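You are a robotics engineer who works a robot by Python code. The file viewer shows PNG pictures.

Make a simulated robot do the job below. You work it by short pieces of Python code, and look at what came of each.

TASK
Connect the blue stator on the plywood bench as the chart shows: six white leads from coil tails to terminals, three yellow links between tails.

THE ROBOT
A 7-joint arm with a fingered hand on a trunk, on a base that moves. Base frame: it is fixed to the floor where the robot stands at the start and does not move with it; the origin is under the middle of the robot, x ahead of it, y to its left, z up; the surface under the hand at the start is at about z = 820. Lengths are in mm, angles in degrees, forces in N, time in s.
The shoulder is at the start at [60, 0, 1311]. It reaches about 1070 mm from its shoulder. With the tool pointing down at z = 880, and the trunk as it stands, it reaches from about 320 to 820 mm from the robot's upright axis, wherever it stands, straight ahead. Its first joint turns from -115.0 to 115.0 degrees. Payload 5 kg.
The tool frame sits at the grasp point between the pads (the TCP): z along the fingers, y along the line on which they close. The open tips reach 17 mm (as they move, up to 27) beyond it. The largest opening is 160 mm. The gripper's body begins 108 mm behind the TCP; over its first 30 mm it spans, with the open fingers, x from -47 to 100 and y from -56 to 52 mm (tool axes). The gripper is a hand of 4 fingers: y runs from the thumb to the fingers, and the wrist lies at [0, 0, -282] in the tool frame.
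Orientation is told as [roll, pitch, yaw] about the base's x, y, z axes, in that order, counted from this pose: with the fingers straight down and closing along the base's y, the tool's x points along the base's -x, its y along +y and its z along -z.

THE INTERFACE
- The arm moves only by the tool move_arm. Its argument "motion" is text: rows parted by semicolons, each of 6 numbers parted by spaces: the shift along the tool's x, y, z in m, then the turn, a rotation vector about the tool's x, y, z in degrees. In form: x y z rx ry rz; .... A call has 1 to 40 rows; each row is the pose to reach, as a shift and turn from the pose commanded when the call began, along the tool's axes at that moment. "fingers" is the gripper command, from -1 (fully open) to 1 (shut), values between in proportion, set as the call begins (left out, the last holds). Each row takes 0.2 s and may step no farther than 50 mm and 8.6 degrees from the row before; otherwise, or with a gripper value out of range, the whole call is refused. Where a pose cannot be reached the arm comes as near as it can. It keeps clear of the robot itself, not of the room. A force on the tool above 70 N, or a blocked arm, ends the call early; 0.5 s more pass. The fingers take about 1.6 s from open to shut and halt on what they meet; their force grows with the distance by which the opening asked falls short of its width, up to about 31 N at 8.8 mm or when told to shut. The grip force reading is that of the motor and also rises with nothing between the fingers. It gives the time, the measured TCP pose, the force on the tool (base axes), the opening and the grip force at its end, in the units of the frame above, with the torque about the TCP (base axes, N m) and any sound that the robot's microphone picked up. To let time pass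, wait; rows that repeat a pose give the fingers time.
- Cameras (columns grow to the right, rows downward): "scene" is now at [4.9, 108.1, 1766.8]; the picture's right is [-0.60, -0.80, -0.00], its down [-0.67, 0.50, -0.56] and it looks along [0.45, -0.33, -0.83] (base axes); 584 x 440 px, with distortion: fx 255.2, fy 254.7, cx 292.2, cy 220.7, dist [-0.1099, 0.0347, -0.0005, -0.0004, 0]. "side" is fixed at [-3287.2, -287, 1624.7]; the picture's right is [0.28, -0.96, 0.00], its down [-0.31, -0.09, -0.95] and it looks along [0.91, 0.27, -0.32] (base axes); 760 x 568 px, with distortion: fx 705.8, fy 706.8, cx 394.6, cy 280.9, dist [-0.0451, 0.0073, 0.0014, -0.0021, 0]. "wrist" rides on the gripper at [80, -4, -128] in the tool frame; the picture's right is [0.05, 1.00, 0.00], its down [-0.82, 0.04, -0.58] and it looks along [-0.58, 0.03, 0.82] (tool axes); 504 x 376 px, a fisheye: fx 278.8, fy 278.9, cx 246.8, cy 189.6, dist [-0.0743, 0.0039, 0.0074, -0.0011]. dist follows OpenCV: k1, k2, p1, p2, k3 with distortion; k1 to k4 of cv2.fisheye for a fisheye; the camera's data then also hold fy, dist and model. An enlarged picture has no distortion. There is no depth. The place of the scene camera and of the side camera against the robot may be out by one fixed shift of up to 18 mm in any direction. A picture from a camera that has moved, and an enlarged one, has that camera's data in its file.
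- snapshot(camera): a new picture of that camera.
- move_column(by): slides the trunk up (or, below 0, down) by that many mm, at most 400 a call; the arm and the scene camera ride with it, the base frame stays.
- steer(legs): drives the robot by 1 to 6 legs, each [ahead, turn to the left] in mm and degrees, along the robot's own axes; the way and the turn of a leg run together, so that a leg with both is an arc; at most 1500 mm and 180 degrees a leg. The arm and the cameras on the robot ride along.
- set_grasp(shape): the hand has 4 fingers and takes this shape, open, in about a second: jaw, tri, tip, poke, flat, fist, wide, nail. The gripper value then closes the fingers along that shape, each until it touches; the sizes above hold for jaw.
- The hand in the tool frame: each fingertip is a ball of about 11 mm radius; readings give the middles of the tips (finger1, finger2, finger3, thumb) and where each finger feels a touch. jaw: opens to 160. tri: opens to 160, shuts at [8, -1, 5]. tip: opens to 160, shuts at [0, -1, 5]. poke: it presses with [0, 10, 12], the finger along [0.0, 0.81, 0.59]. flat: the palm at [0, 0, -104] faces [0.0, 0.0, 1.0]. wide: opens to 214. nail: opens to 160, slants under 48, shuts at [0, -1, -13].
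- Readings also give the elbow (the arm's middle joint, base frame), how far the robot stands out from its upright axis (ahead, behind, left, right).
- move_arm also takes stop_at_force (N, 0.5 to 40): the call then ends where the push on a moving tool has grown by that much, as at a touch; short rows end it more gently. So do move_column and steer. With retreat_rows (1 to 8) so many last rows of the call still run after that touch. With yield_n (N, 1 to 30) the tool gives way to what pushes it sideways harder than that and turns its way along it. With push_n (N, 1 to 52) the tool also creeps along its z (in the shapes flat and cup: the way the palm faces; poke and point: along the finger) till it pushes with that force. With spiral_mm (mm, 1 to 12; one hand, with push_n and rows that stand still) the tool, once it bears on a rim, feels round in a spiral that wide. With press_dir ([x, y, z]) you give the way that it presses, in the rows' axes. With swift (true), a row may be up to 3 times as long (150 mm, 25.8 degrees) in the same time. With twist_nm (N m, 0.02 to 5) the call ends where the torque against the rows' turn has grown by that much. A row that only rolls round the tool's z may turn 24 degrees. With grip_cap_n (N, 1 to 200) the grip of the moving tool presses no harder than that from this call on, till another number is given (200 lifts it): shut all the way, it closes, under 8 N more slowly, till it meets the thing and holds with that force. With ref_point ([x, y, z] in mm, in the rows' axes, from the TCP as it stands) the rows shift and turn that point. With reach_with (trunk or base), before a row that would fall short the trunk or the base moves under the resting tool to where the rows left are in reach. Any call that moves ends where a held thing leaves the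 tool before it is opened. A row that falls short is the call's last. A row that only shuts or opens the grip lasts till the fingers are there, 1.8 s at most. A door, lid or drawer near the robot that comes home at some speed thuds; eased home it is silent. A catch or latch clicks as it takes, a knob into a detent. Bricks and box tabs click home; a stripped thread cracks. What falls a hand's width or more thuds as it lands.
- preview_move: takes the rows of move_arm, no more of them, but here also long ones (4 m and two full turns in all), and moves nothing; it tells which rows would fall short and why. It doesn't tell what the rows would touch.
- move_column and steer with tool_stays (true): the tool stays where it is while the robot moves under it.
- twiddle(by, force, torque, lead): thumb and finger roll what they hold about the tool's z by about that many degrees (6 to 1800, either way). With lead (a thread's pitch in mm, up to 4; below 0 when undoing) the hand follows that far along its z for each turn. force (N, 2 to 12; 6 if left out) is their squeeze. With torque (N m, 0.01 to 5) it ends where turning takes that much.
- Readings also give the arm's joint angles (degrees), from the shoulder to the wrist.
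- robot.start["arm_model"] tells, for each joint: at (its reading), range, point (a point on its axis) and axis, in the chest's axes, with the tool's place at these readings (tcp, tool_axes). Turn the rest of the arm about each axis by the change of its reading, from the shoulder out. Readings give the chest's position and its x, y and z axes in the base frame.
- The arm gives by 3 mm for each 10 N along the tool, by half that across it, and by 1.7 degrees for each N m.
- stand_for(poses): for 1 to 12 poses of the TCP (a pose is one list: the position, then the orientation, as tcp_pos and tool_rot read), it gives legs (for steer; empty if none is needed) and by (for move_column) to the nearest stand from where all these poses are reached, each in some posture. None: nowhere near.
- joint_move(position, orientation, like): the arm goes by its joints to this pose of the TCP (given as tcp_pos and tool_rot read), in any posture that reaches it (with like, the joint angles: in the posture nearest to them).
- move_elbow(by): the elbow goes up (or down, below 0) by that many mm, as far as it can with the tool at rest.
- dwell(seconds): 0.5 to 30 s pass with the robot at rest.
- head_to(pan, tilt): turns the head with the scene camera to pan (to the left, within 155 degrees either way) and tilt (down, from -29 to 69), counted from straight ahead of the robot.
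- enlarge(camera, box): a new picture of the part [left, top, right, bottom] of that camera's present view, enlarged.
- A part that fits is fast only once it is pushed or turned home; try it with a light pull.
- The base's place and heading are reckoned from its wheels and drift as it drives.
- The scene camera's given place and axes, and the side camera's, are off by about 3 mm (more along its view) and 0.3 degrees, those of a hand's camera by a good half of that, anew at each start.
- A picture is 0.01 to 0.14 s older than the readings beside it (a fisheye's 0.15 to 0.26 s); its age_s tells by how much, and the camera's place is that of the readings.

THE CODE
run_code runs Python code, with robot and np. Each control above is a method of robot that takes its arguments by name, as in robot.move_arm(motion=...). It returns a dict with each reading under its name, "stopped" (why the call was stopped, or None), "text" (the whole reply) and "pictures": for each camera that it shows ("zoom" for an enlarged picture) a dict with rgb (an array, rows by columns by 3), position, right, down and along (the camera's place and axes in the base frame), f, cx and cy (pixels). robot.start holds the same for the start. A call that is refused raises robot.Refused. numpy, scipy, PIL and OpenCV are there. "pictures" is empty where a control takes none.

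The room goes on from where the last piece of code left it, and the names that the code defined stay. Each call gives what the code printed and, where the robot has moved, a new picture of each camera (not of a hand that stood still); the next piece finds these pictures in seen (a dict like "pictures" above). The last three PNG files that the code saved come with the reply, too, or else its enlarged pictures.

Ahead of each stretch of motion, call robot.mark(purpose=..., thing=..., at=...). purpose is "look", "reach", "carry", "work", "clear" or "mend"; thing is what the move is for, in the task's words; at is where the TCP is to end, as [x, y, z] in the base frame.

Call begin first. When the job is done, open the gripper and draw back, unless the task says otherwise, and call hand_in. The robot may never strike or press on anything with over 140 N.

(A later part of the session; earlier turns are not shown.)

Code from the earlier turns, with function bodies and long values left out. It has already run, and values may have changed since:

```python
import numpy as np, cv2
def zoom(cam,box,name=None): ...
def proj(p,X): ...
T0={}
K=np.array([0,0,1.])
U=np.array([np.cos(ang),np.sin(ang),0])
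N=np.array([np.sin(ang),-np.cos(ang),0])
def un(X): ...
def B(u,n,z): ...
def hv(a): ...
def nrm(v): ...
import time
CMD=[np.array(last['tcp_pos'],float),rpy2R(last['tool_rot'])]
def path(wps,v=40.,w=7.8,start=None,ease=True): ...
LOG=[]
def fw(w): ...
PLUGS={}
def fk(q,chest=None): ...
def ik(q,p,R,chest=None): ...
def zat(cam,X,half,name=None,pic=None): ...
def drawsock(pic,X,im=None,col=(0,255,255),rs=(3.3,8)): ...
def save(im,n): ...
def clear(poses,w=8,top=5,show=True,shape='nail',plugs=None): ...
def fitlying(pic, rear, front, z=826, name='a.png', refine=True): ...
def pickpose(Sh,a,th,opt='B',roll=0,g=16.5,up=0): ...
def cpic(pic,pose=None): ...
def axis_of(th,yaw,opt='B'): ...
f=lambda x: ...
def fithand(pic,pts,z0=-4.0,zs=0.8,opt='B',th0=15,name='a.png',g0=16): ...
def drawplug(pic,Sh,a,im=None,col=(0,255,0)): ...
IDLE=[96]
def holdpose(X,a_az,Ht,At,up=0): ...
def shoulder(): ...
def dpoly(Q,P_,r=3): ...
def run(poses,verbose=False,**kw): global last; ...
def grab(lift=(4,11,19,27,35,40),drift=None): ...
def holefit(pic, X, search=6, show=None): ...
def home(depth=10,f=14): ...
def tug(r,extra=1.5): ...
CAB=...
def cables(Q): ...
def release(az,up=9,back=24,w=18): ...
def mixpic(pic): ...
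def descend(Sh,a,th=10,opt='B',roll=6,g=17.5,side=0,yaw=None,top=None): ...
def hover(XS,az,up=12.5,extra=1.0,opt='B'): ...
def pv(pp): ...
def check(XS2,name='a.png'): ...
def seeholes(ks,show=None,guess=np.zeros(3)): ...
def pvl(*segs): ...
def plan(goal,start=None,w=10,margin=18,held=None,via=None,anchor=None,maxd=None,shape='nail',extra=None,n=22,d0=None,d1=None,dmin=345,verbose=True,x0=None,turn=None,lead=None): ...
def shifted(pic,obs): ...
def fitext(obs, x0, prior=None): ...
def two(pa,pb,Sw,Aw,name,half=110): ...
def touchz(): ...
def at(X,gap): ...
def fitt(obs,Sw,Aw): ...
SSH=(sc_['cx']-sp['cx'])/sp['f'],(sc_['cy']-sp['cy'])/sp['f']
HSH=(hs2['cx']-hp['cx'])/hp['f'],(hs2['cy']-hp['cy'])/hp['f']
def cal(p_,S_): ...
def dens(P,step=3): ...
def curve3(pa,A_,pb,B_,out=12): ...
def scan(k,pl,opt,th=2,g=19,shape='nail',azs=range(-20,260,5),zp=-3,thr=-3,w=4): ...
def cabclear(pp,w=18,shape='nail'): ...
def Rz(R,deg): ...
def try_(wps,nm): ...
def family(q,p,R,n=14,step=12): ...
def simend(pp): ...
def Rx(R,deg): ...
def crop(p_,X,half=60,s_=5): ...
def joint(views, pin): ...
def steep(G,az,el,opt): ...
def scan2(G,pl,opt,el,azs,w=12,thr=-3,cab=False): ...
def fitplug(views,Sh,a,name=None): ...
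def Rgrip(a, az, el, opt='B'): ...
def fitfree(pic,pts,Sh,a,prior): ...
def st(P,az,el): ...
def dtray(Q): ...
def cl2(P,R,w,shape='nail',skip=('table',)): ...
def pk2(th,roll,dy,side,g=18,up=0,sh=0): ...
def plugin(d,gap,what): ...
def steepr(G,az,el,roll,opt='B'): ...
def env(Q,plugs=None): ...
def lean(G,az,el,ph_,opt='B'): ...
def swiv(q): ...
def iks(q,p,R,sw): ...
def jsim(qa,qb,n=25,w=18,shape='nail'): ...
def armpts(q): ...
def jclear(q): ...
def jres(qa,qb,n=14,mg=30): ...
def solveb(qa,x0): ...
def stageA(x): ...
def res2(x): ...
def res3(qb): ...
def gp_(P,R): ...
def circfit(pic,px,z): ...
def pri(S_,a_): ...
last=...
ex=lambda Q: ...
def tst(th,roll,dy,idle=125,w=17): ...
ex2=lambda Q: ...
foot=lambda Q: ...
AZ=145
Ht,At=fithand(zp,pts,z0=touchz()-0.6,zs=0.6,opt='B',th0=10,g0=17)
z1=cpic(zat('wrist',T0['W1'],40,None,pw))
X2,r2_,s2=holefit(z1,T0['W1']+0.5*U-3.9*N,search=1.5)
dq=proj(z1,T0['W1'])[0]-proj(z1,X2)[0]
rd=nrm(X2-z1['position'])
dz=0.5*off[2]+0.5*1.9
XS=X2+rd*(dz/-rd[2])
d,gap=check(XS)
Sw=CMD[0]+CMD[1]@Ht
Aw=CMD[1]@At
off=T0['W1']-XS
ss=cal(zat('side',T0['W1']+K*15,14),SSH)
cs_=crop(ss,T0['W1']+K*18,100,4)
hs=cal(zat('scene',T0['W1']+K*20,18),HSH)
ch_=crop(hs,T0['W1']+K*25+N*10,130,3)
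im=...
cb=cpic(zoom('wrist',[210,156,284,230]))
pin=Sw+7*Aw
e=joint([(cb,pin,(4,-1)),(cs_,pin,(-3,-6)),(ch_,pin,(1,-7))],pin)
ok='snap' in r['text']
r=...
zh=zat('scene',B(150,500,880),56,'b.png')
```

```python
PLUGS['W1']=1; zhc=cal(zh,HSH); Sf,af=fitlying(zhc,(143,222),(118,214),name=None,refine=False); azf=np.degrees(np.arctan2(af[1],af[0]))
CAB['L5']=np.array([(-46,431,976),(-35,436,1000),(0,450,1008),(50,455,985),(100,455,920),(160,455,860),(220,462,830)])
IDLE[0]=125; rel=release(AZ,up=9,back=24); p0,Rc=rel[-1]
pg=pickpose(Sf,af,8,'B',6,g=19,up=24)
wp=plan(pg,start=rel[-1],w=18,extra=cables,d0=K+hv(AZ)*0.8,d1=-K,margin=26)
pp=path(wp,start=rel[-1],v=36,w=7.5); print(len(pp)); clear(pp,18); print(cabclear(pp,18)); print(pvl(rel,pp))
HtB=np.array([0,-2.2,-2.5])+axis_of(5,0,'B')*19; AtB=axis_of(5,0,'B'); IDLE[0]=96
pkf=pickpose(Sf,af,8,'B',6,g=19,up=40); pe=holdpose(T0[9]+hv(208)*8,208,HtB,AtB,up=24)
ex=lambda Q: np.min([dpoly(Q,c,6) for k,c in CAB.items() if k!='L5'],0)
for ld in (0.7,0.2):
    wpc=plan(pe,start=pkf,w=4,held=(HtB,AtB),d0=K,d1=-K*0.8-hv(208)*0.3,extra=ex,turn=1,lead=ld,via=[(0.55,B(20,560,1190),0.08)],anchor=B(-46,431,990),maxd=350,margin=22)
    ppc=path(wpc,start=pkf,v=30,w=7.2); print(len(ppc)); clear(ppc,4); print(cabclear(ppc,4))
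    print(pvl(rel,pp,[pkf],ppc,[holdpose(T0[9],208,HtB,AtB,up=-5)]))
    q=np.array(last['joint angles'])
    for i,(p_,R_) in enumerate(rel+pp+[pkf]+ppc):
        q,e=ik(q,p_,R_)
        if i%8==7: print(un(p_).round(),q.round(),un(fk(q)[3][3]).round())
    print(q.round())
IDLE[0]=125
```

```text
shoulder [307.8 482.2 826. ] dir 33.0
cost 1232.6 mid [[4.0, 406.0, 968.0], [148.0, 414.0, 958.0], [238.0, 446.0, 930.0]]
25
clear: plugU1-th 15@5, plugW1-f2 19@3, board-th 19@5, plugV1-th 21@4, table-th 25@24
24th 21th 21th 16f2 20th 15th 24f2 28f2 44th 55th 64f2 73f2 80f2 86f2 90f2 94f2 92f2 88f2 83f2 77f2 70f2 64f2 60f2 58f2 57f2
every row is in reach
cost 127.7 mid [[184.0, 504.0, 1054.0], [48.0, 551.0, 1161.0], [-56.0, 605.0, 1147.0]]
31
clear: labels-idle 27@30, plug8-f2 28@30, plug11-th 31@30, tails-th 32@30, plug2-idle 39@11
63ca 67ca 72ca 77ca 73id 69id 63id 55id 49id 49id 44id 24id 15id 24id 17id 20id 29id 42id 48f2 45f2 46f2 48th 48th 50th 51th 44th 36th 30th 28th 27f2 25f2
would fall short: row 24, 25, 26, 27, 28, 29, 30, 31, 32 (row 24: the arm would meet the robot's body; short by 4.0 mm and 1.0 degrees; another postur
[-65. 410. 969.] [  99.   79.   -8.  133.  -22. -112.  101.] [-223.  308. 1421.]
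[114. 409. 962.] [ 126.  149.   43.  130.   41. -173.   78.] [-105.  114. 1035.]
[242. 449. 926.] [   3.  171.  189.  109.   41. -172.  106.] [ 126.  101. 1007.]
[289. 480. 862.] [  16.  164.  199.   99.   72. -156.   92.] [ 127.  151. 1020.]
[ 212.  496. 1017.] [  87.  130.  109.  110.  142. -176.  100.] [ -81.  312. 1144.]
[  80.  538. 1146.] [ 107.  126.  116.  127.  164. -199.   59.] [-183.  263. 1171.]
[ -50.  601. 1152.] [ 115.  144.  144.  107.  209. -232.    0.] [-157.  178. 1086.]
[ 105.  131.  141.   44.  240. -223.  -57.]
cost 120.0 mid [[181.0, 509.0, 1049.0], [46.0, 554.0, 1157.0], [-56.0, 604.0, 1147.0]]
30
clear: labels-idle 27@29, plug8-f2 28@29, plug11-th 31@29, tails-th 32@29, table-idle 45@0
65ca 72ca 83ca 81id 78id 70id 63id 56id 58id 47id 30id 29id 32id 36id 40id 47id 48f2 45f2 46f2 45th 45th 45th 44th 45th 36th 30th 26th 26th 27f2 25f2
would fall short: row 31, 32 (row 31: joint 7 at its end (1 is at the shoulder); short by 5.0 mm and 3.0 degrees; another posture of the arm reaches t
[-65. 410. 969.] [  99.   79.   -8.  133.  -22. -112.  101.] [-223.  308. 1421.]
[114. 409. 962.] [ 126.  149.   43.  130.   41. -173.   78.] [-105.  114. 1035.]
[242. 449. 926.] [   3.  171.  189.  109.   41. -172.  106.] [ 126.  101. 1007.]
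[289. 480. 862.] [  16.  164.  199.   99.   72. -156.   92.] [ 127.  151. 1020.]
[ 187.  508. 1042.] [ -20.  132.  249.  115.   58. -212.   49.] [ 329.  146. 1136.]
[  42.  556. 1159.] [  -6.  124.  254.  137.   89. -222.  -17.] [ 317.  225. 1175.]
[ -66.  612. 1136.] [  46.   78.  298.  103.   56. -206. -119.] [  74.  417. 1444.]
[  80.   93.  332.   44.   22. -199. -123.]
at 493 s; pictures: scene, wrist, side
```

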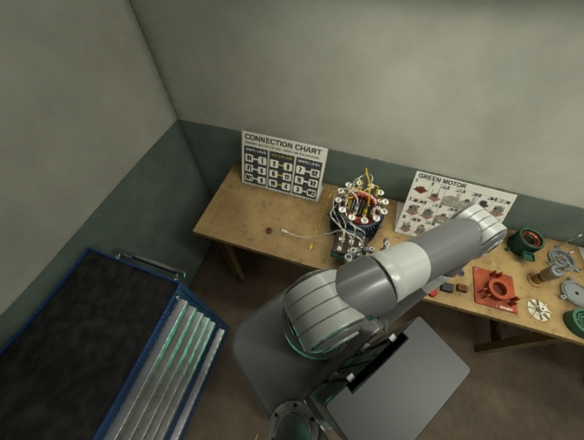

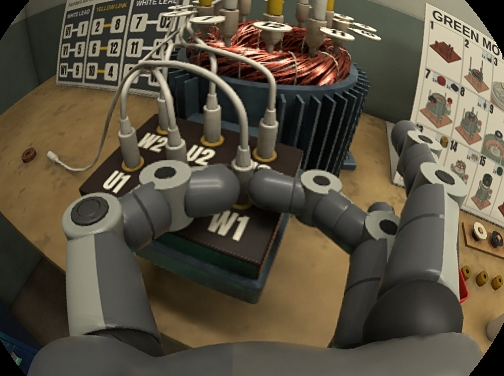

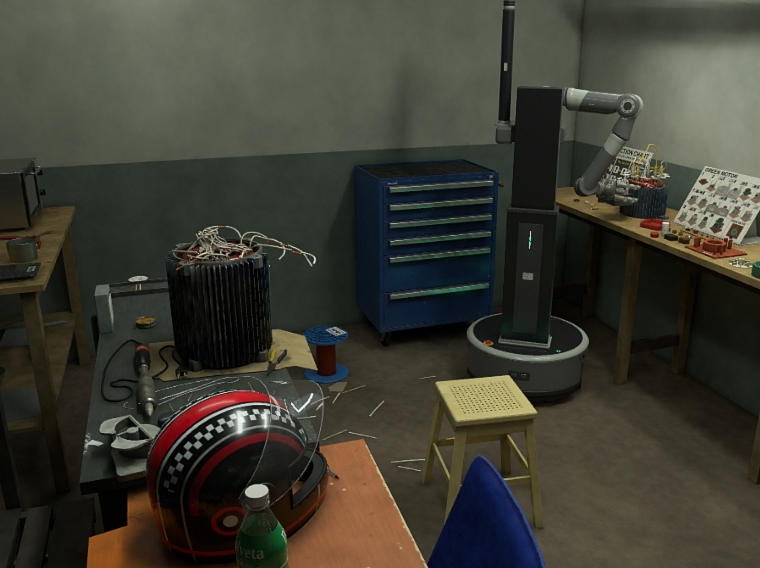

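```python
def azel(R):
    z=R[:,2]; y=R[:,1]; return 'zaz %4.0f el %3.0f yaz %4.0f yel %3.0f'%(np.degrees(np.arctan2(-z[1],-z[0]))%360,np.degrees(np.arcsin(-z[2])),np.degrees(np.arctan2(y[1],y[0]))%360,np.degrees(np.arcsin(y[2])))
for i in list(range(18,28))+list(range(40,45)):
    ps_,kw,tx_=LOG[i]; d={l.split(':')[0]:l.split(':',1)[1] for l in tx_.split('\n') if ':' in l}
    print(i,len(ps_),d['joint angles'],un(np.array(eval(d['elbow']))).round())
    if len(ps_)>14:
        for p_,R_ in ps_[::4]+[ps_[-1]]: print('     ',un(p_).round(),azel(R_))
```

```text
18 5  [89.7, 86.3, -5.5, 118.7, -20.7, -122.1, 112.4] [-178.  353. 1361.]
19 4  [89.7, 86.1, -5.5, 118.8, -20.8, -121.9, 112.4] [-178.  350. 1363.]
20 6  [91.9, 85.2, -7.2, 121.3, -22.8, -123.9, 112.1] [-189.  340. 1370.]
21 24  [77.9, 101.1, 64.5, 100.4, 100.9, -69.2, 96.0] [ -66.  397. 1282.]
      [-19. 453. 965.] zaz  149 el  11 yaz  240 yel   1
      [-13. 458. 969.] zaz  124 el  27 yaz  218 yel   7
      [ 48. 455. 967.] zaz   96 el  32 yaz  190 yel   7
      [141. 438. 963.] zaz   79 el  41 yaz  165 yel  -4
      [234. 430. 940.] zaz   75 el  60 yaz  144 yel -12
      [308. 439. 884.] zaz  109 el  85 yaz  130 yel  -4
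      [335. 443. 847.] zaz  249 el  78 yaz  128 yel   6
22 12  [76.8, 104.2, 63.8, 96.7, 99.4, -68.6, 92.2] [ -57.  391. 1265.]
23 3  [76.8, 104.3, 63.7, 96.5, 99.4, -68.5, 92.1] [ -57.  391. 1265.]
24 5  [78.0, 100.9, 65.1, 100.0, 102.6, -70.4, 93.5] [ -66.  393. 1286.]
25 16  [112.1, 32.9, 38.7, 131.8, -82.3, -32.1, 172.1] [-137.  185. 1684.]
      [325. 447. 865.] zaz  246 el  79 yaz  132 yel   4
      [261. 454. 972.] zaz  181 el  78 yaz  150 yel -10
      [ 190.  473. 1073.] zaz  162 el  66 yaz  171 yel -24
      [ 108.  514. 1153.] zaz  163 el  50 yaz  199 yel -34
      [  51.  557. 1182.] zaz  168 el  38 yaz  224 yel -36
26 11  [96.7, 82.4, 19.2, 62.3, -94.3, -96.9, 161.3] [-202.  332. 1390.]
27 7  [96.2, 90.6, 23.1, 51.1, -94.1, -107.5, 168.0] [-194.  333. 1332.]
40 4  [101.2, 87.7, -2.6, 109.9, -38.2, -116.7, 112.9] [-231.  301. 1351.]
41 6  [101.9, 86.6, -5.2, 112.0, -38.0, -120.1, 114.2] [-236.  295. 1361.]
42 26  [80.1, 96.5, 60.5, 97.8, 105.6, -63.3, 88.8] [ -84.  395. 1315.]
      [-60. 452. 969.] zaz  154 el   5 yaz  244 yel  -0
      [-12. 449. 969.] zaz  135 el  26 yaz  227 yel   5
      [ 85. 446. 959.] zaz  104 el  31 yaz  201 yel  11
      [176. 437. 948.] zaz   79 el  34 yaz  173 yel   7
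      [239. 444. 926.] zaz   63 el  49 yaz  150 yel  -2
      [275. 464. 891.] zaz   54 el  72 yaz  133 yel  -3
      [291. 477. 848.] zaz  249 el  81 yaz  126 yel   5
      [291. 477. 844.] zaz  247 el  78 yaz  126 yel   6
43 11  [79.3, 99.2, 59.6, 95.1, 103.8, -62.4, 87.1] [ -78.  396. 1296.]
44 3  [79.1, 99.4, 59.6, 94.6, 104.5, -62.6, 86.6] [ -75.  393. 1292.]
at 493 s; pictures: none, as the robot has not moved
```

```python
IDLE[0]=125; legs={'low':pp}
wp=plan(pg,start=rel[-1],w=18,extra=cables,d0=K+hv(AZ)*0.8,d1=-K,margin=26,lead=-0.6,turn=-1,dmin=325,x0=np.r_[-2,-3,2,-1,0,4,0,0,4,0,0,3,np.zeros(6)]*1.0)
pp2=path(wp,start=rel[-1],v=36,w=7.5); legs['steep']=pp2; print(len(pp2)); clear(pp2,18); print(cabclear(pp2,18)); print(pvl(rel,pp2))
for nm_,L in legs.items():
    print(nm_,[int(np.linalg.norm(un(p_-282*R_[:,2])-shoulder())) for p_,R_ in L])
    for p_,R_ in L[::4]: print('     ',un(p_).round(),azel(R_))
IDLE[0]=96; carr={}
for az9,ld in ((195,0.3),(208,0.3),(220,0.3)):
    pe=holdpose(T0[9]+hv(az9)*8,az9,HtB,AtB,up=24)
    wpc=plan(pe,start=pkf,w=4,held=(HtB,AtB),d0=K,d1=-K*0.8-hv(az9)*0.3,extra=ex,turn=1,lead=ld,via=[(0.55,B(20,560,1190),0.08)],anchor=B(-46,431,990),maxd=350,margin=22)
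    ppc=path(wpc,start=pkf,v=30,w=7.2); carr[az9]=ppc
    for nm_,L in legs.items(): print(az9,nm_,pvl(rel,L,[pkf],ppc,[holdpose(T0[9],az9,HtB,AtB,up=-5)]))
IDLE[0]=125
```

```text
cost 88.1 mid [[-88.0, 442.0, 1026.0], [5.0, 471.0, 1041.0], [182.0, 468.0, 980.0]]
23
clear: table-th 25@22, board-f2 25@0, plugW1-f2 29@0, labels-th 32@10, plugU1-idle 40@14
28f2 30th 29th 27th 26th 30th 35th 37th 37th 36th 27f2 27f2 28f2 25id 30id 43id 54ca 63ca 66ca 60ca 58ca 58f2 57f2
every row is in reach
low [414, 382, 347, 318, 303, 303, 317, 341, 370, 400, 429, 454, 476, 493, 505, 512, 515, 515, 514, 514, 519, 529, 547, 566, 575]
      [-61. 409. 967.] zaz  144 el  14 yaz  234 yel   1
      [-14. 407. 969.] zaz  119 el  30 yaz  213 yel   7
      [ 90. 407. 964.] zaz   91 el  30 yaz  184 yel   5
      [175. 419. 955.] zaz   73 el  34 yaz  158 yel  -7
      [232. 442. 934.] zaz   66 el  50 yaz  134 yel -17
      [268. 467. 891.] zaz   77 el  77 yaz  120 yel -10
      [289. 480. 846.] zaz  250 el  80 yaz  123 yel   6
steep [411, 378, 354, 337, 327, 323, 324, 329, 339, 353, 370, 391, 413, 435, 458, 480, 500, 519, 535, 550, 563, 572, 575]
      [-58. 405. 971.] zaz  145 el  14 yaz  235 yel  -1
      [ -89.  435. 1020.] zaz  140 el  41 yaz  226 yel  -5
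      [ -41.  469. 1044.] zaz  126 el  65 yaz  208 yel  -4
      [  80.  469. 1026.] zaz   93 el  82 yaz  185 yel   0
      [200. 469. 968.] zaz  313 el  85 yaz  159 yel   4
      [276. 479. 876.] zaz  261 el  81 yaz  131 yel   6
cost 115.1 mid [[182.0, 509.0, 1047.0], [45.0, 554.0, 1160.0], [-61.0, 603.0, 1159.0]]
195 low would fall short: row 23, 24, 25, 26, 27, 28, 29, 30, 31 (row 23: joint 1 at its end (1 is at the shoulder); short by 22.0 mm and 6.0 degrees; another
195 steep every row is in reach
cost 120.8 mid [[181.0, 509.0, 1049.0], [46.0, 554.0, 1157.0], [-56.0, 604.0, 1147.0]]
208 low would fall short: row 23, 24, 25, 26, 27, 28, 29, 30, 31, 32 (row 23: the arm would meet the robot's body; short by 7.0 mm and 2.0 degrees; another po
208 steep would fall short: row 30, 31 (row 30: joint 7 at its end (1 is at the shoulder); short by 6.0 mm and 3.0 degrees; another posture of the arm reaches t
cost 224.9 mid [[181.0, 509.0, 1049.0], [46.0, 555.0, 1157.0], [-55.0, 607.0, 1147.0]]
220 low would fall short: row 25, 31, 32 (row 25: joint 1 at its end (1 is at the shoulder); short by 6.0 mm and 2.0 degrees; the last pose is in reach with t
220 steep would fall short: row 30, 31 (row 30: joint 7 at its end (1 is at the shoulder); short by 21.0 mm and 12.0 degrees; the last pose is in reach with the
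at 493 s; pictures: scene, wrist, side
```

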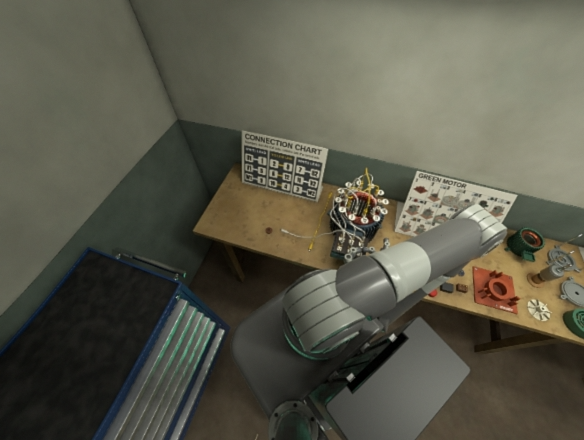

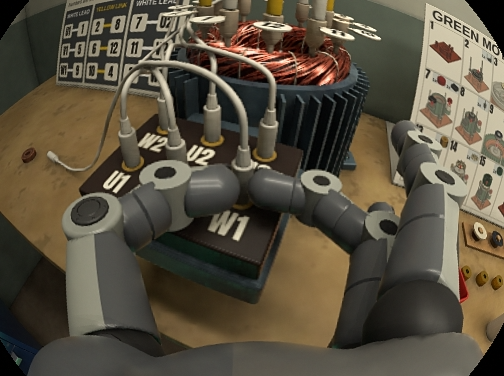

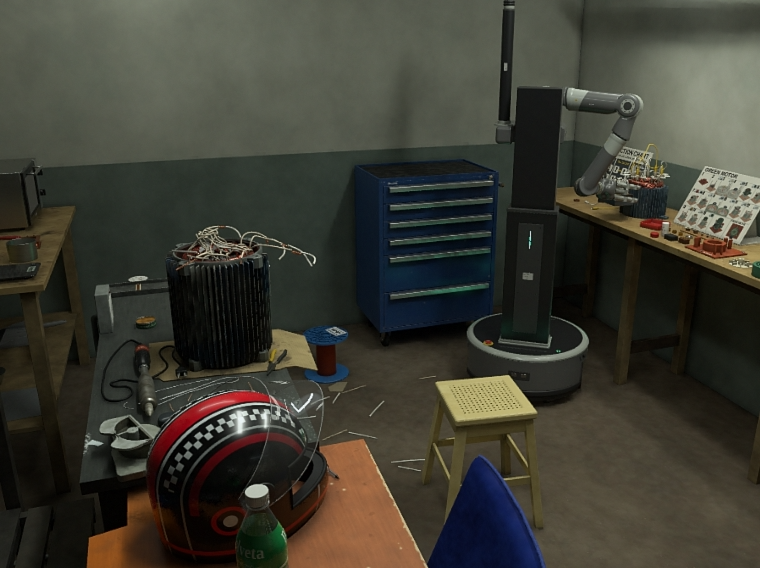

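```python
robot.mark(purpose='clear',thing='white lead W1-9, plug in terminal W1',at=[float(x) for x in rel[-1][0]])
r=run(rel,fingers=fw(18))
t_=pv(pp2); print(t_)
if 'every row' in t_:
    robot.mark(purpose='reach',thing='white lead W1-9, far plug',at=[float(x) for x in pg[0]-K*24])
    r=run(pp2); time.sleep(0.4); zp=zat('wrist',Sf-13*af,50,'a.png'); zs=zat('side',Sf,14,'b.png')
```

```text
t 495.4 un [-54.  410.  964.3] err [ 1.   1.5 -1.1] rot [-0.1 -0.1 -0. ] F [-1.1, 0.2, -0.4] w 18.4 g 0.0 elbow [-233.  302. 1376.] q [ 101.   86.   -8.  125.  -26. -122.  107.] 
every row is in reach
t 500.6 un [291.2 478.5 843.7] err [ 1.8 -1.1 -2. ] rot [ 0.1  0.1 -0. ] F [-0.7, 0.4, -0.2] w 18.4 g 0.1 elbow [ 240.  360. 1486.] q [ 24.  69. -10.  97.  44.  29. 154.]
at 501 s; pictures: scene, wrist, side, a.png, b.png
```

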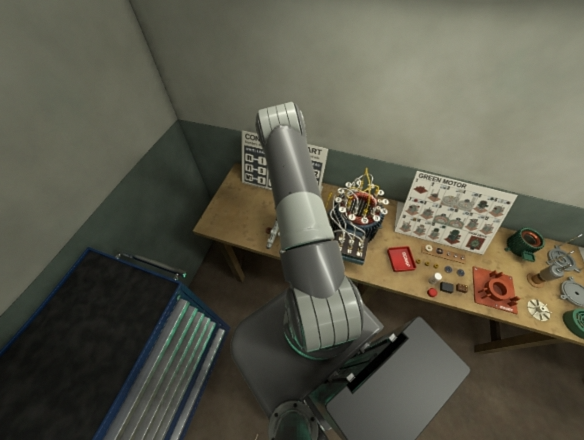

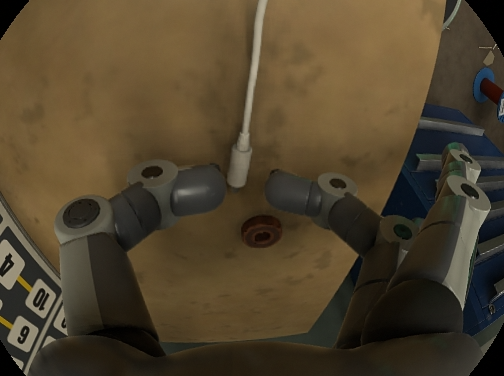

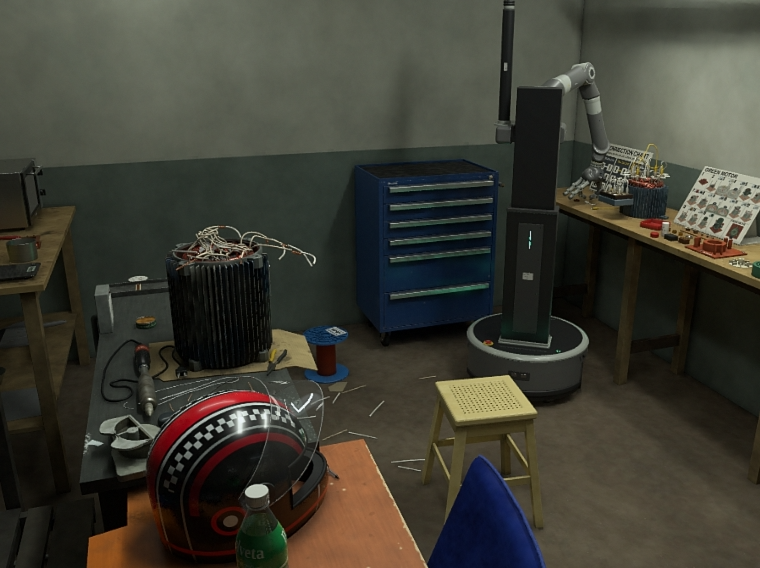

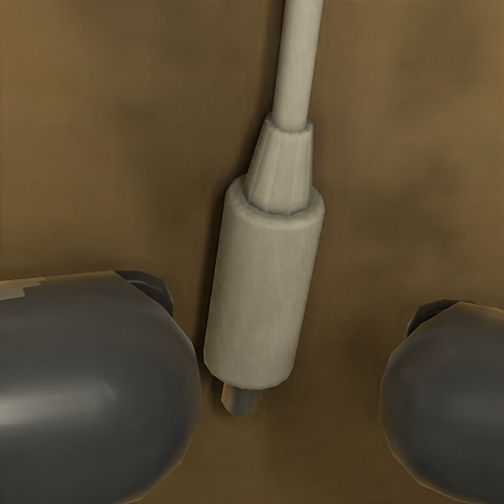

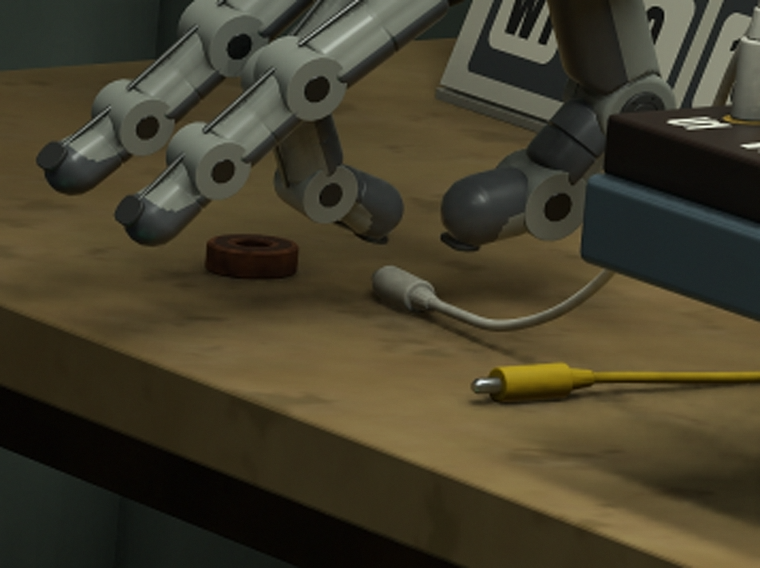

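```python
Sh,a=fitlying(mixpic(zp),(275,203),(249,366))
r=descend(Sh,a,th=8,opt='B',roll=6,g=19); print(r.get('touch'),r['fingertips'])
zp=zoom('wrist',[197,130,297,230],'a.png')
```

```text
shoulder [310.8 484.1 826. ] dir 27.0
t 503.2 un [292.6 479.5 822.8] err [-0.2 -0.1 -0. ] rot [0.1 0.3 0.1] F [-0.9, -0.2, 0.8] w 18.7 g 0.1 elbow [ 249.  357. 1464.] q [ 22.  72. -11.  95.  51.  28. 154.] STOP stopped in row 11: the force on the tool changed by as much as was ask
above plan 1.1
None [[30.7, 124.2, -15.3], [0.3, 20.0, -11.9], [-29.9, 122.4, -11.6], [0.2, -21.8, -13.6]]
at 503 s; pictures: scene, wrist, side, a.png
```

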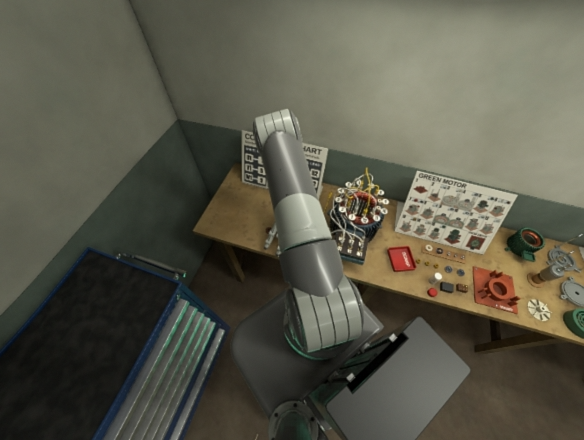

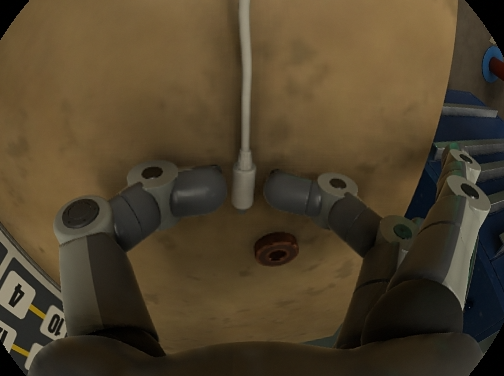

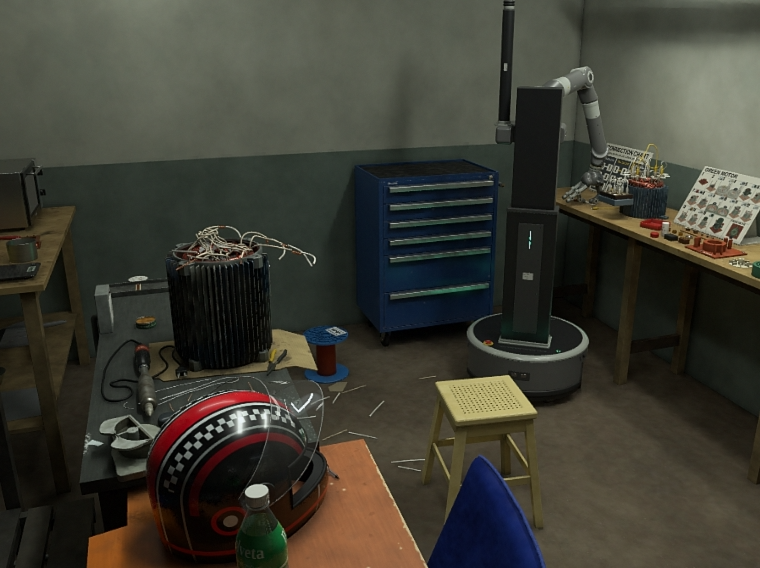

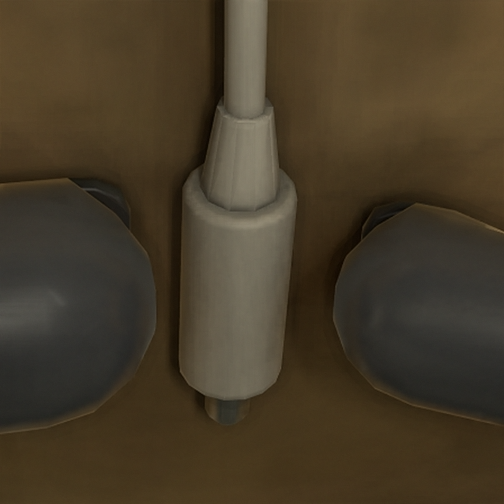

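```python
p0,Rc=CMD[0].copy(),CMD[1]
r=run([(p0-K*1.6,Rc)]); r=grab()
robot.mark(purpose='carry',thing='white lead W1-9, far plug to tail 9',at=[float(x) for x in holdpose(T0[9],200,HtB,AtB)[0]])
p0,Rc=CMD[0].copy(),CMD[1]
r=run([(p0+K*h-U*d,Rc) for h,d in ((4,0),(11,0),(19,1),(28,2.5),(36,5),(41,7))],fingers=1,grip_cap_n=20); time.sleep(0.4); print(r['fingertips'])
zp=zoom('wrist',[210,146,284,220],'a.png')
```

```text
t 504.5 un [292.5 479.  823.3] err [-0.4 -0.6  2.1] rot [0.1 0.3 0.1] F [0.3, -0.1, 1.0] w 18.6 g 0.1 elbow [ 248.  357. 1465.] q [ 22.  72. -11.  95.  51.  28. 154.] 
t 506.9 un [293.  478.9 822.6] err [ 0.2 -0.7  0.8] rot [ 0.5  0.3 -0.1] F [-1.2, 2.5, 4.4] w 4.7 g 7.7 elbow [ 249.  359. 1467.] q [ 22.  72. -11.  95.  51.  29. 154.] 
    ['mean force: [-0.04, 0.79, 3.35]', 'touch: [[31.7, 101.0, 9.5], [-3.6, 3.9, -4.3], -, [-3.1, -6.5, -5.3]]']
   tips [[30.0, 102.0, 0.0], [-0.5, 12.0, -12.2], [-29.7, 101.7, 2.8], [0.0, -15.7, -13.6]]
t 508.4 un [285.3 479.2 861.6] err [-0.6 -0.4 -1.2] rot [ 0.1 -0.   0. ] F [0.8, 0.3, -0.3] w 3.1 g 20.5 elbow [ 244.  351. 1499.] q [ 22.  66. -12. 100.  50.  30. 154.] 
    ['touch: [-, [-5.0, 5.3, -3.2], -, [-5.2, -7.2, -3.3]]']
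[[30.2, 95.1, 4.4], [-0.5, 12.0, -12.2], [-29.7, 101.7, 2.8], [-0.5, -14.9, -13.8]]
at 508 s; pictures: scene, wrist, side, a.png
```

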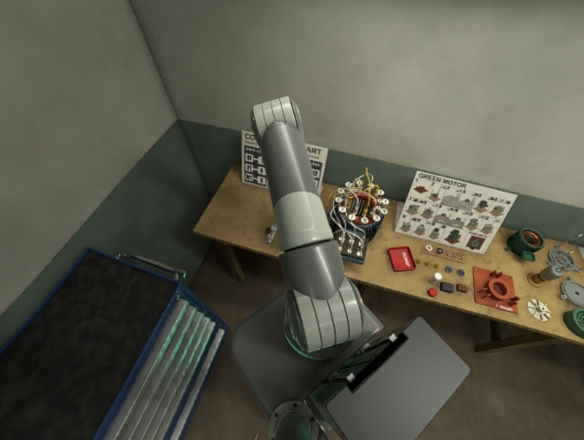

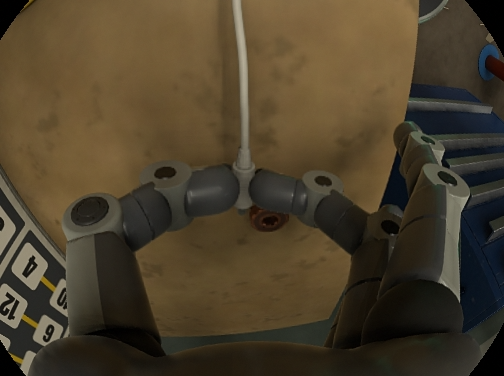

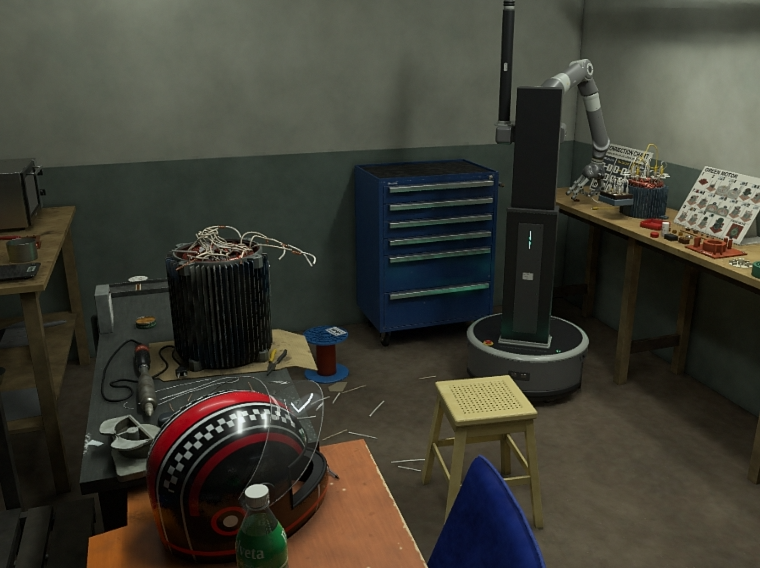

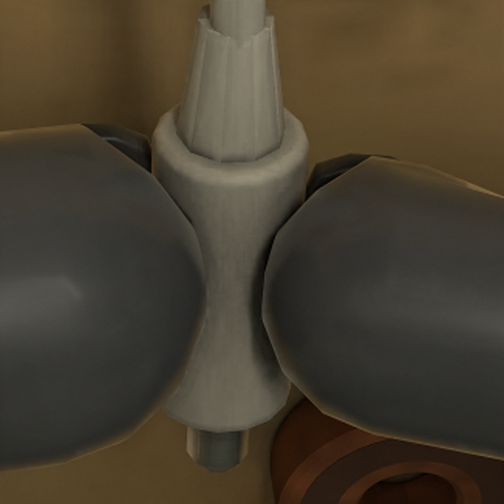

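```python
pts={'rear':[(152,138),(165,110),(307,143),(293,113),(190,175),(232,182),(277,173)],'front':[(162,412),(188,427),(222,432),(262,423),(286,403)],'cone':[(199,22),(210,36),(240,42),(272,27)],'tip':[(217,473),(190,456),(245,457)]}
Ht,At=fithand(zp,pts,z0=touchz()-0.6,zs=0.6,opt='B',th0=6,g0=19); IDLE[0]=96; del CAB['L5']
for az9 in (205,197):
    print(cl2(*holdpose(T0[9],az9,Ht,At),2))
    pe=holdpose(T0[9]+hv(az9)*8,az9,Ht,At,up=24)
    wpc=plan(pe,w=4,held=(Ht,At),d0=K,d1=-K*0.9-hv(az9)*0.15,extra=cables,turn=1,lead=0.3,via=[(0.28,B(215,485,1090),0.08),(0.58,B(40,550,1235),0.12)],anchor=B(-46,431,990),maxd=350,margin=22)
    ppc=path(wpc,v=32,w=7.4); print(len(ppc)); c=clear(ppc,4); print(cabclear(ppc,4)); t_=pv(ppc+[holdpose(T0[9],az9,Ht,At,up=-6)]); print(az9,t_)
    q=np.array(last['joint angles']); o=[]
    for i,(p_,R_) in enumerate(ppc):
        q,e=ik(q,p_,R_)
        if i%5==4: print(un(p_).round(),q.round(),azel(R_))
    print(q.round())
    if 'every row' in t_: break
```

```text
g 18.1 y -2.3 z -3.0 tilt 5.6 yaw 0.6 rms 1.5 pin [-25.   -2.   -0.6]
[(6.4, 'tails', 'th'), (9.6, 'labels', 'th'), (18.0, 'plug8', 'f2')]
cost 121.2 mid [[213.0, 490.0, 1071.0], [83.0, 533.0, 1207.0], [-37.0, 594.0, 1194.0]]
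29
clear: labels-idle 27@28, plug8-f2 28@28, plug11-th 29@27, tails-th 31@28, table-idle 47@0
70ca 77ca 89ca 99ca 101ca 108ca 102id 96id 100id 92id 80id 77id 84id 81id 80id 83id 86id 89id 87f2 83f2 79f2 73th 67th 61th 52th 35th 23th 23th 25th
205 every row is in reach
[254. 482. 984.] [ 11.  52. -23. 107.  25.  38. 145.] zaz  336 el  86 yaz  148 yel   4
[ 187.  497. 1111.] [  2.  33. -34. 122.   5.  28. 131.] zaz   85 el  76 yaz  181 yel   2
[  94.  529. 1201.] [ 27.  12. -21. 137.  -6.   2. 104.] zaz  124 el  59 yaz  214 yel  -0
[  -1.  573. 1217.] [141.  51.  74. 132. -77.   6.  99.] zaz  156 el  40 yaz  246 yel  -1
[ -66.  615. 1144.] [142. 109.  87.  94. -59.  65.  -5.] zaz  186 el  19 yaz  276 yel  -1
[119. 114.  87.  50. -57. 108. -51.]
at 508 s; pictures: scene, wrist, side, a.png
```

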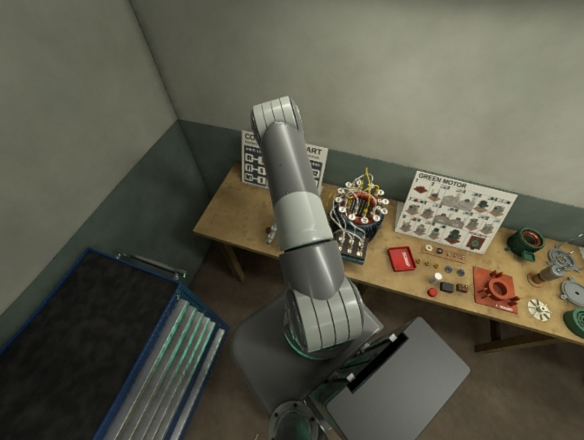

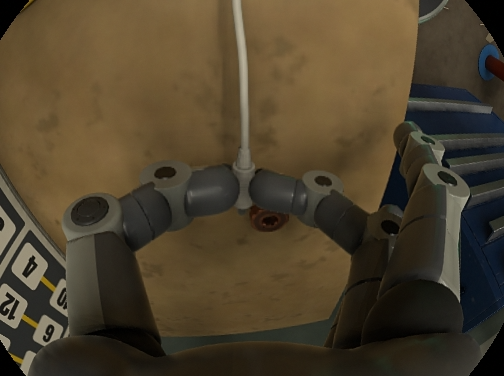

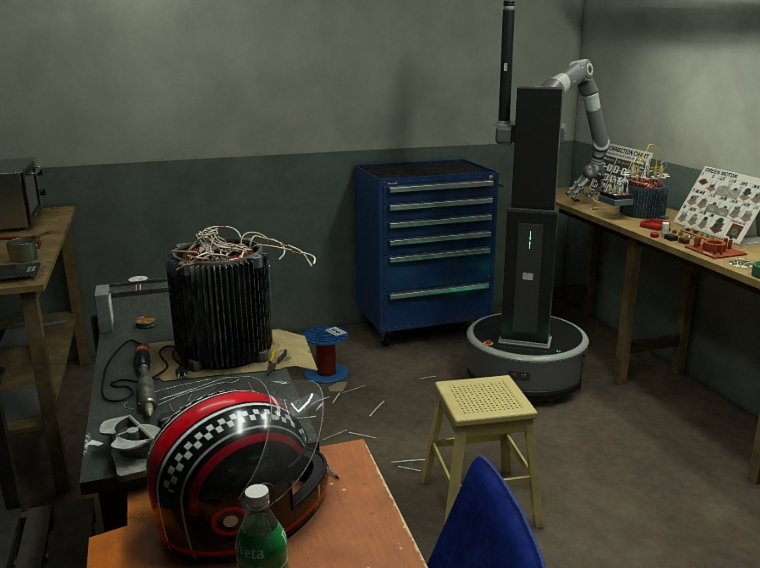

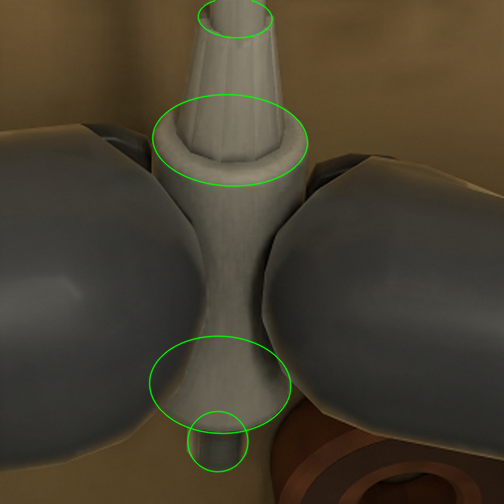

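```python
AZ=az9
r=run(ppc,fingers=1,grip_cap_n=20); time.sleep(0.5)
zp=zoom('wrist',[210,146,284,220],'a.png'); zh=zat('scene',B(-10,560,1030),45,'b.png'); zs=zat('side',B(-20,560,1050),42,'c.png')
```

```text
t 516.2 un [ -80.2  631.4 1066.2] err [-0.9 -0.6 -0.4] rot [-0.1 -0.1  0. ] F [0.1, 0.3, -0.7] w 1.8 g 19.8 elbow [-209.  322. 1356.] q [  98.   89.   15.   50.  -87. -120.  173.] 
    ['touch: [-, [-1.0, 3.4, -3.1], -, [-1.1, -7.0, -2.9]]']
at 516 s; pictures: scene, wrist, side, a.png, b.png, c.png
```

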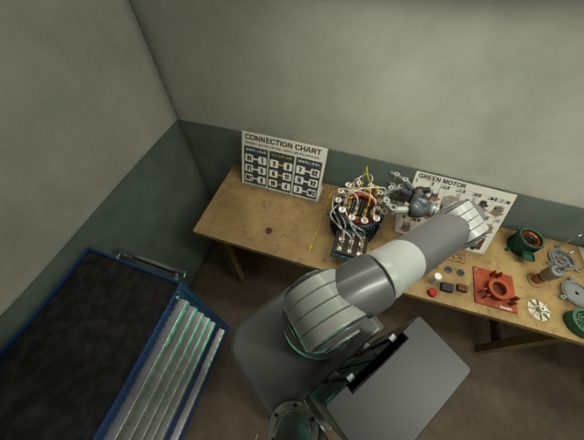

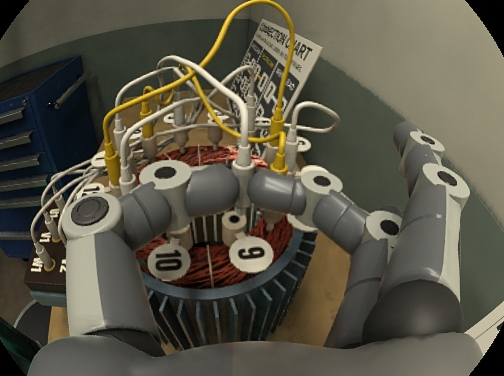

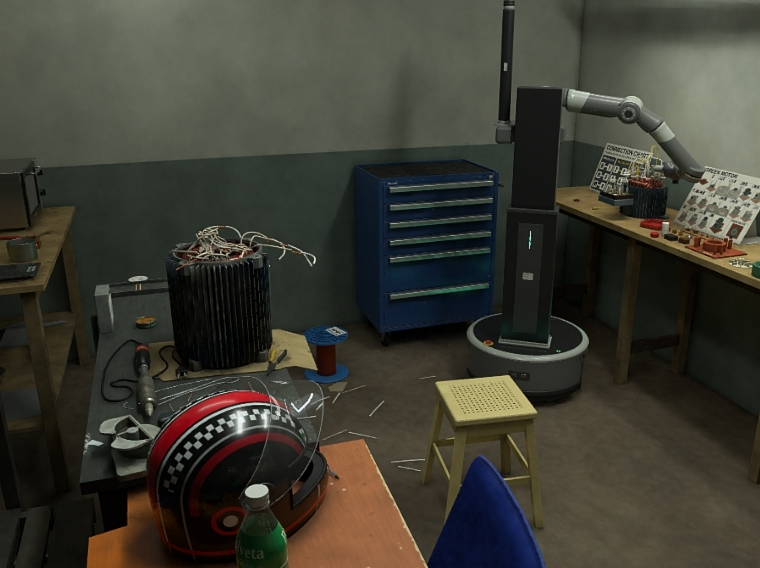

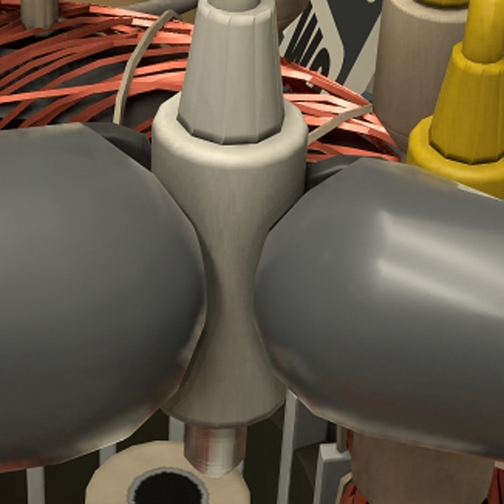

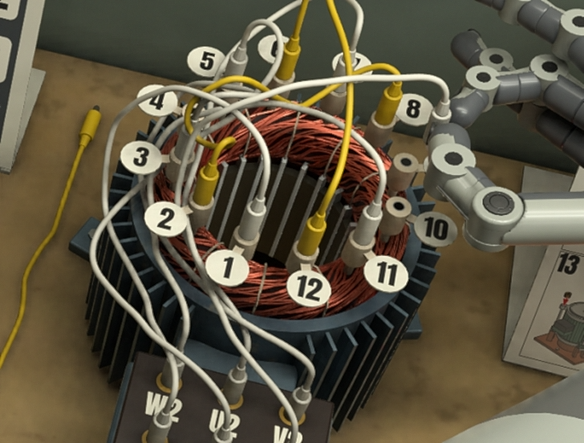

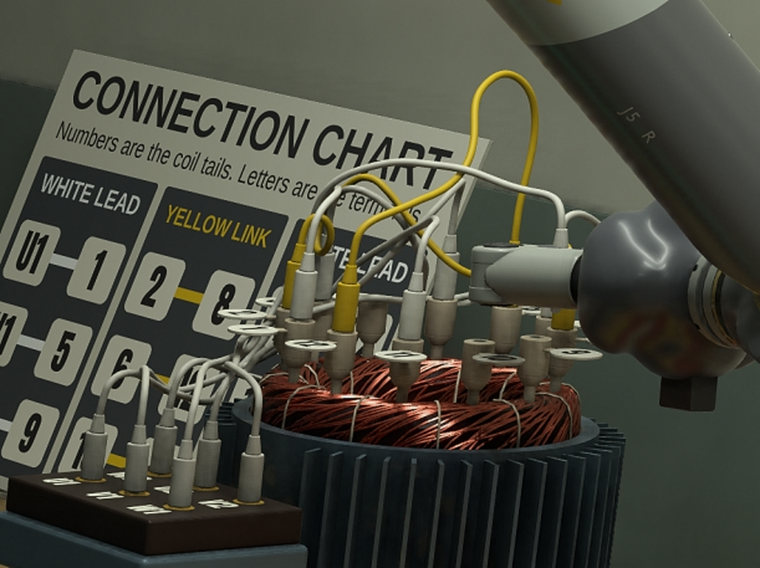

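```python
pts={'rear':[(152,128),(165,100),(307,134),(293,103),(190,163),(232,170),(277,162)],'front':[(162,410),(186,423),(220,428),(260,420),(285,400)],'cone':[(198,8),(210,21),(240,26),(272,12)],'tip':[(214,476),(187,459),(242,460)]}
Ht,At=fithand(zp,pts,z0=touchz()-0.6,zs=0.6,opt='B',th0=3,g0=18)
XS=seeholes([9]); pw=robot.snapshot(camera='wrist')['pictures']['wrist']; z1=cpic(zat('wrist',T0[9],30,None,pw)); save(drawsock(z1,XS),'b.png')
Sw=CMD[0]+CMD[1]@Ht; Aw=CMD[1]@At; print(un(Sw-T0[9]),un(Aw*100),'XS',un(XS-T0[9]))
hs=cal(zat('scene',T0[9]+K*20,18),HSH); ch_=crop(hs,T0[9]+K*25,110,4); im=drawsock(ch_,T0[9],drawplug(ch_,Sw+T0[9]-XS,Aw)); save(im,'c.png')
for az in (205,200,196,192): print(az,cl2(*holdpose(T0[9],az,Ht,At),2),pv(path([holdpose(XS,az,Ht,At,up=13),holdpose(XS,az,Ht,At,up=-7)],v=6,w=2)))
```

```text
g 17.4 y -2.4 z -2.9 tilt 3.4 yaw 0.4 rms 1.6 pin [-24.4  -2.2  -1.5]
9 [ -72.2  626.4 1024.8] shift [ 1.7 -4.3  0. ] r 3.22 score 35.7 
dz [2.0, 2.2] -> 2.1 pic minus CMD [-1.8 -0.7 -1.7]
[-8.4 -1.7 24.7] [ -3.7  -1.1 -99.9] XS [-0.2 -4.6  2.1]
205 [(5.0, 'tails', 'th'), (8.0, 'labels', 'th'), (18.0, 'plug8', 'f2')] would fall short: row 5, 6, 7 (row 5: joint 7 at its end (1 is at the shoulder); short by 8.0 mm and 1.0 degrees; another posture of the arm reaches t
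200 [(4.9, 'tails', 'th'), (8.1, 'labels', 'th'), (17.8, 'plug11', 'th')] every row is in reach
196 [(4.9, 'tails', 'th'), (8.4, 'labels', 'th'), (14.5, 'plug11', 'th')] every row is in reach
192 [(4.9, 'tails', 'th'), (9.1, 'labels', 'th'), (10.8, 'plug11', 'th')] every row is in reach
at 516 s; pictures: scene, wrist, side, a.png, b.png, c.png
```

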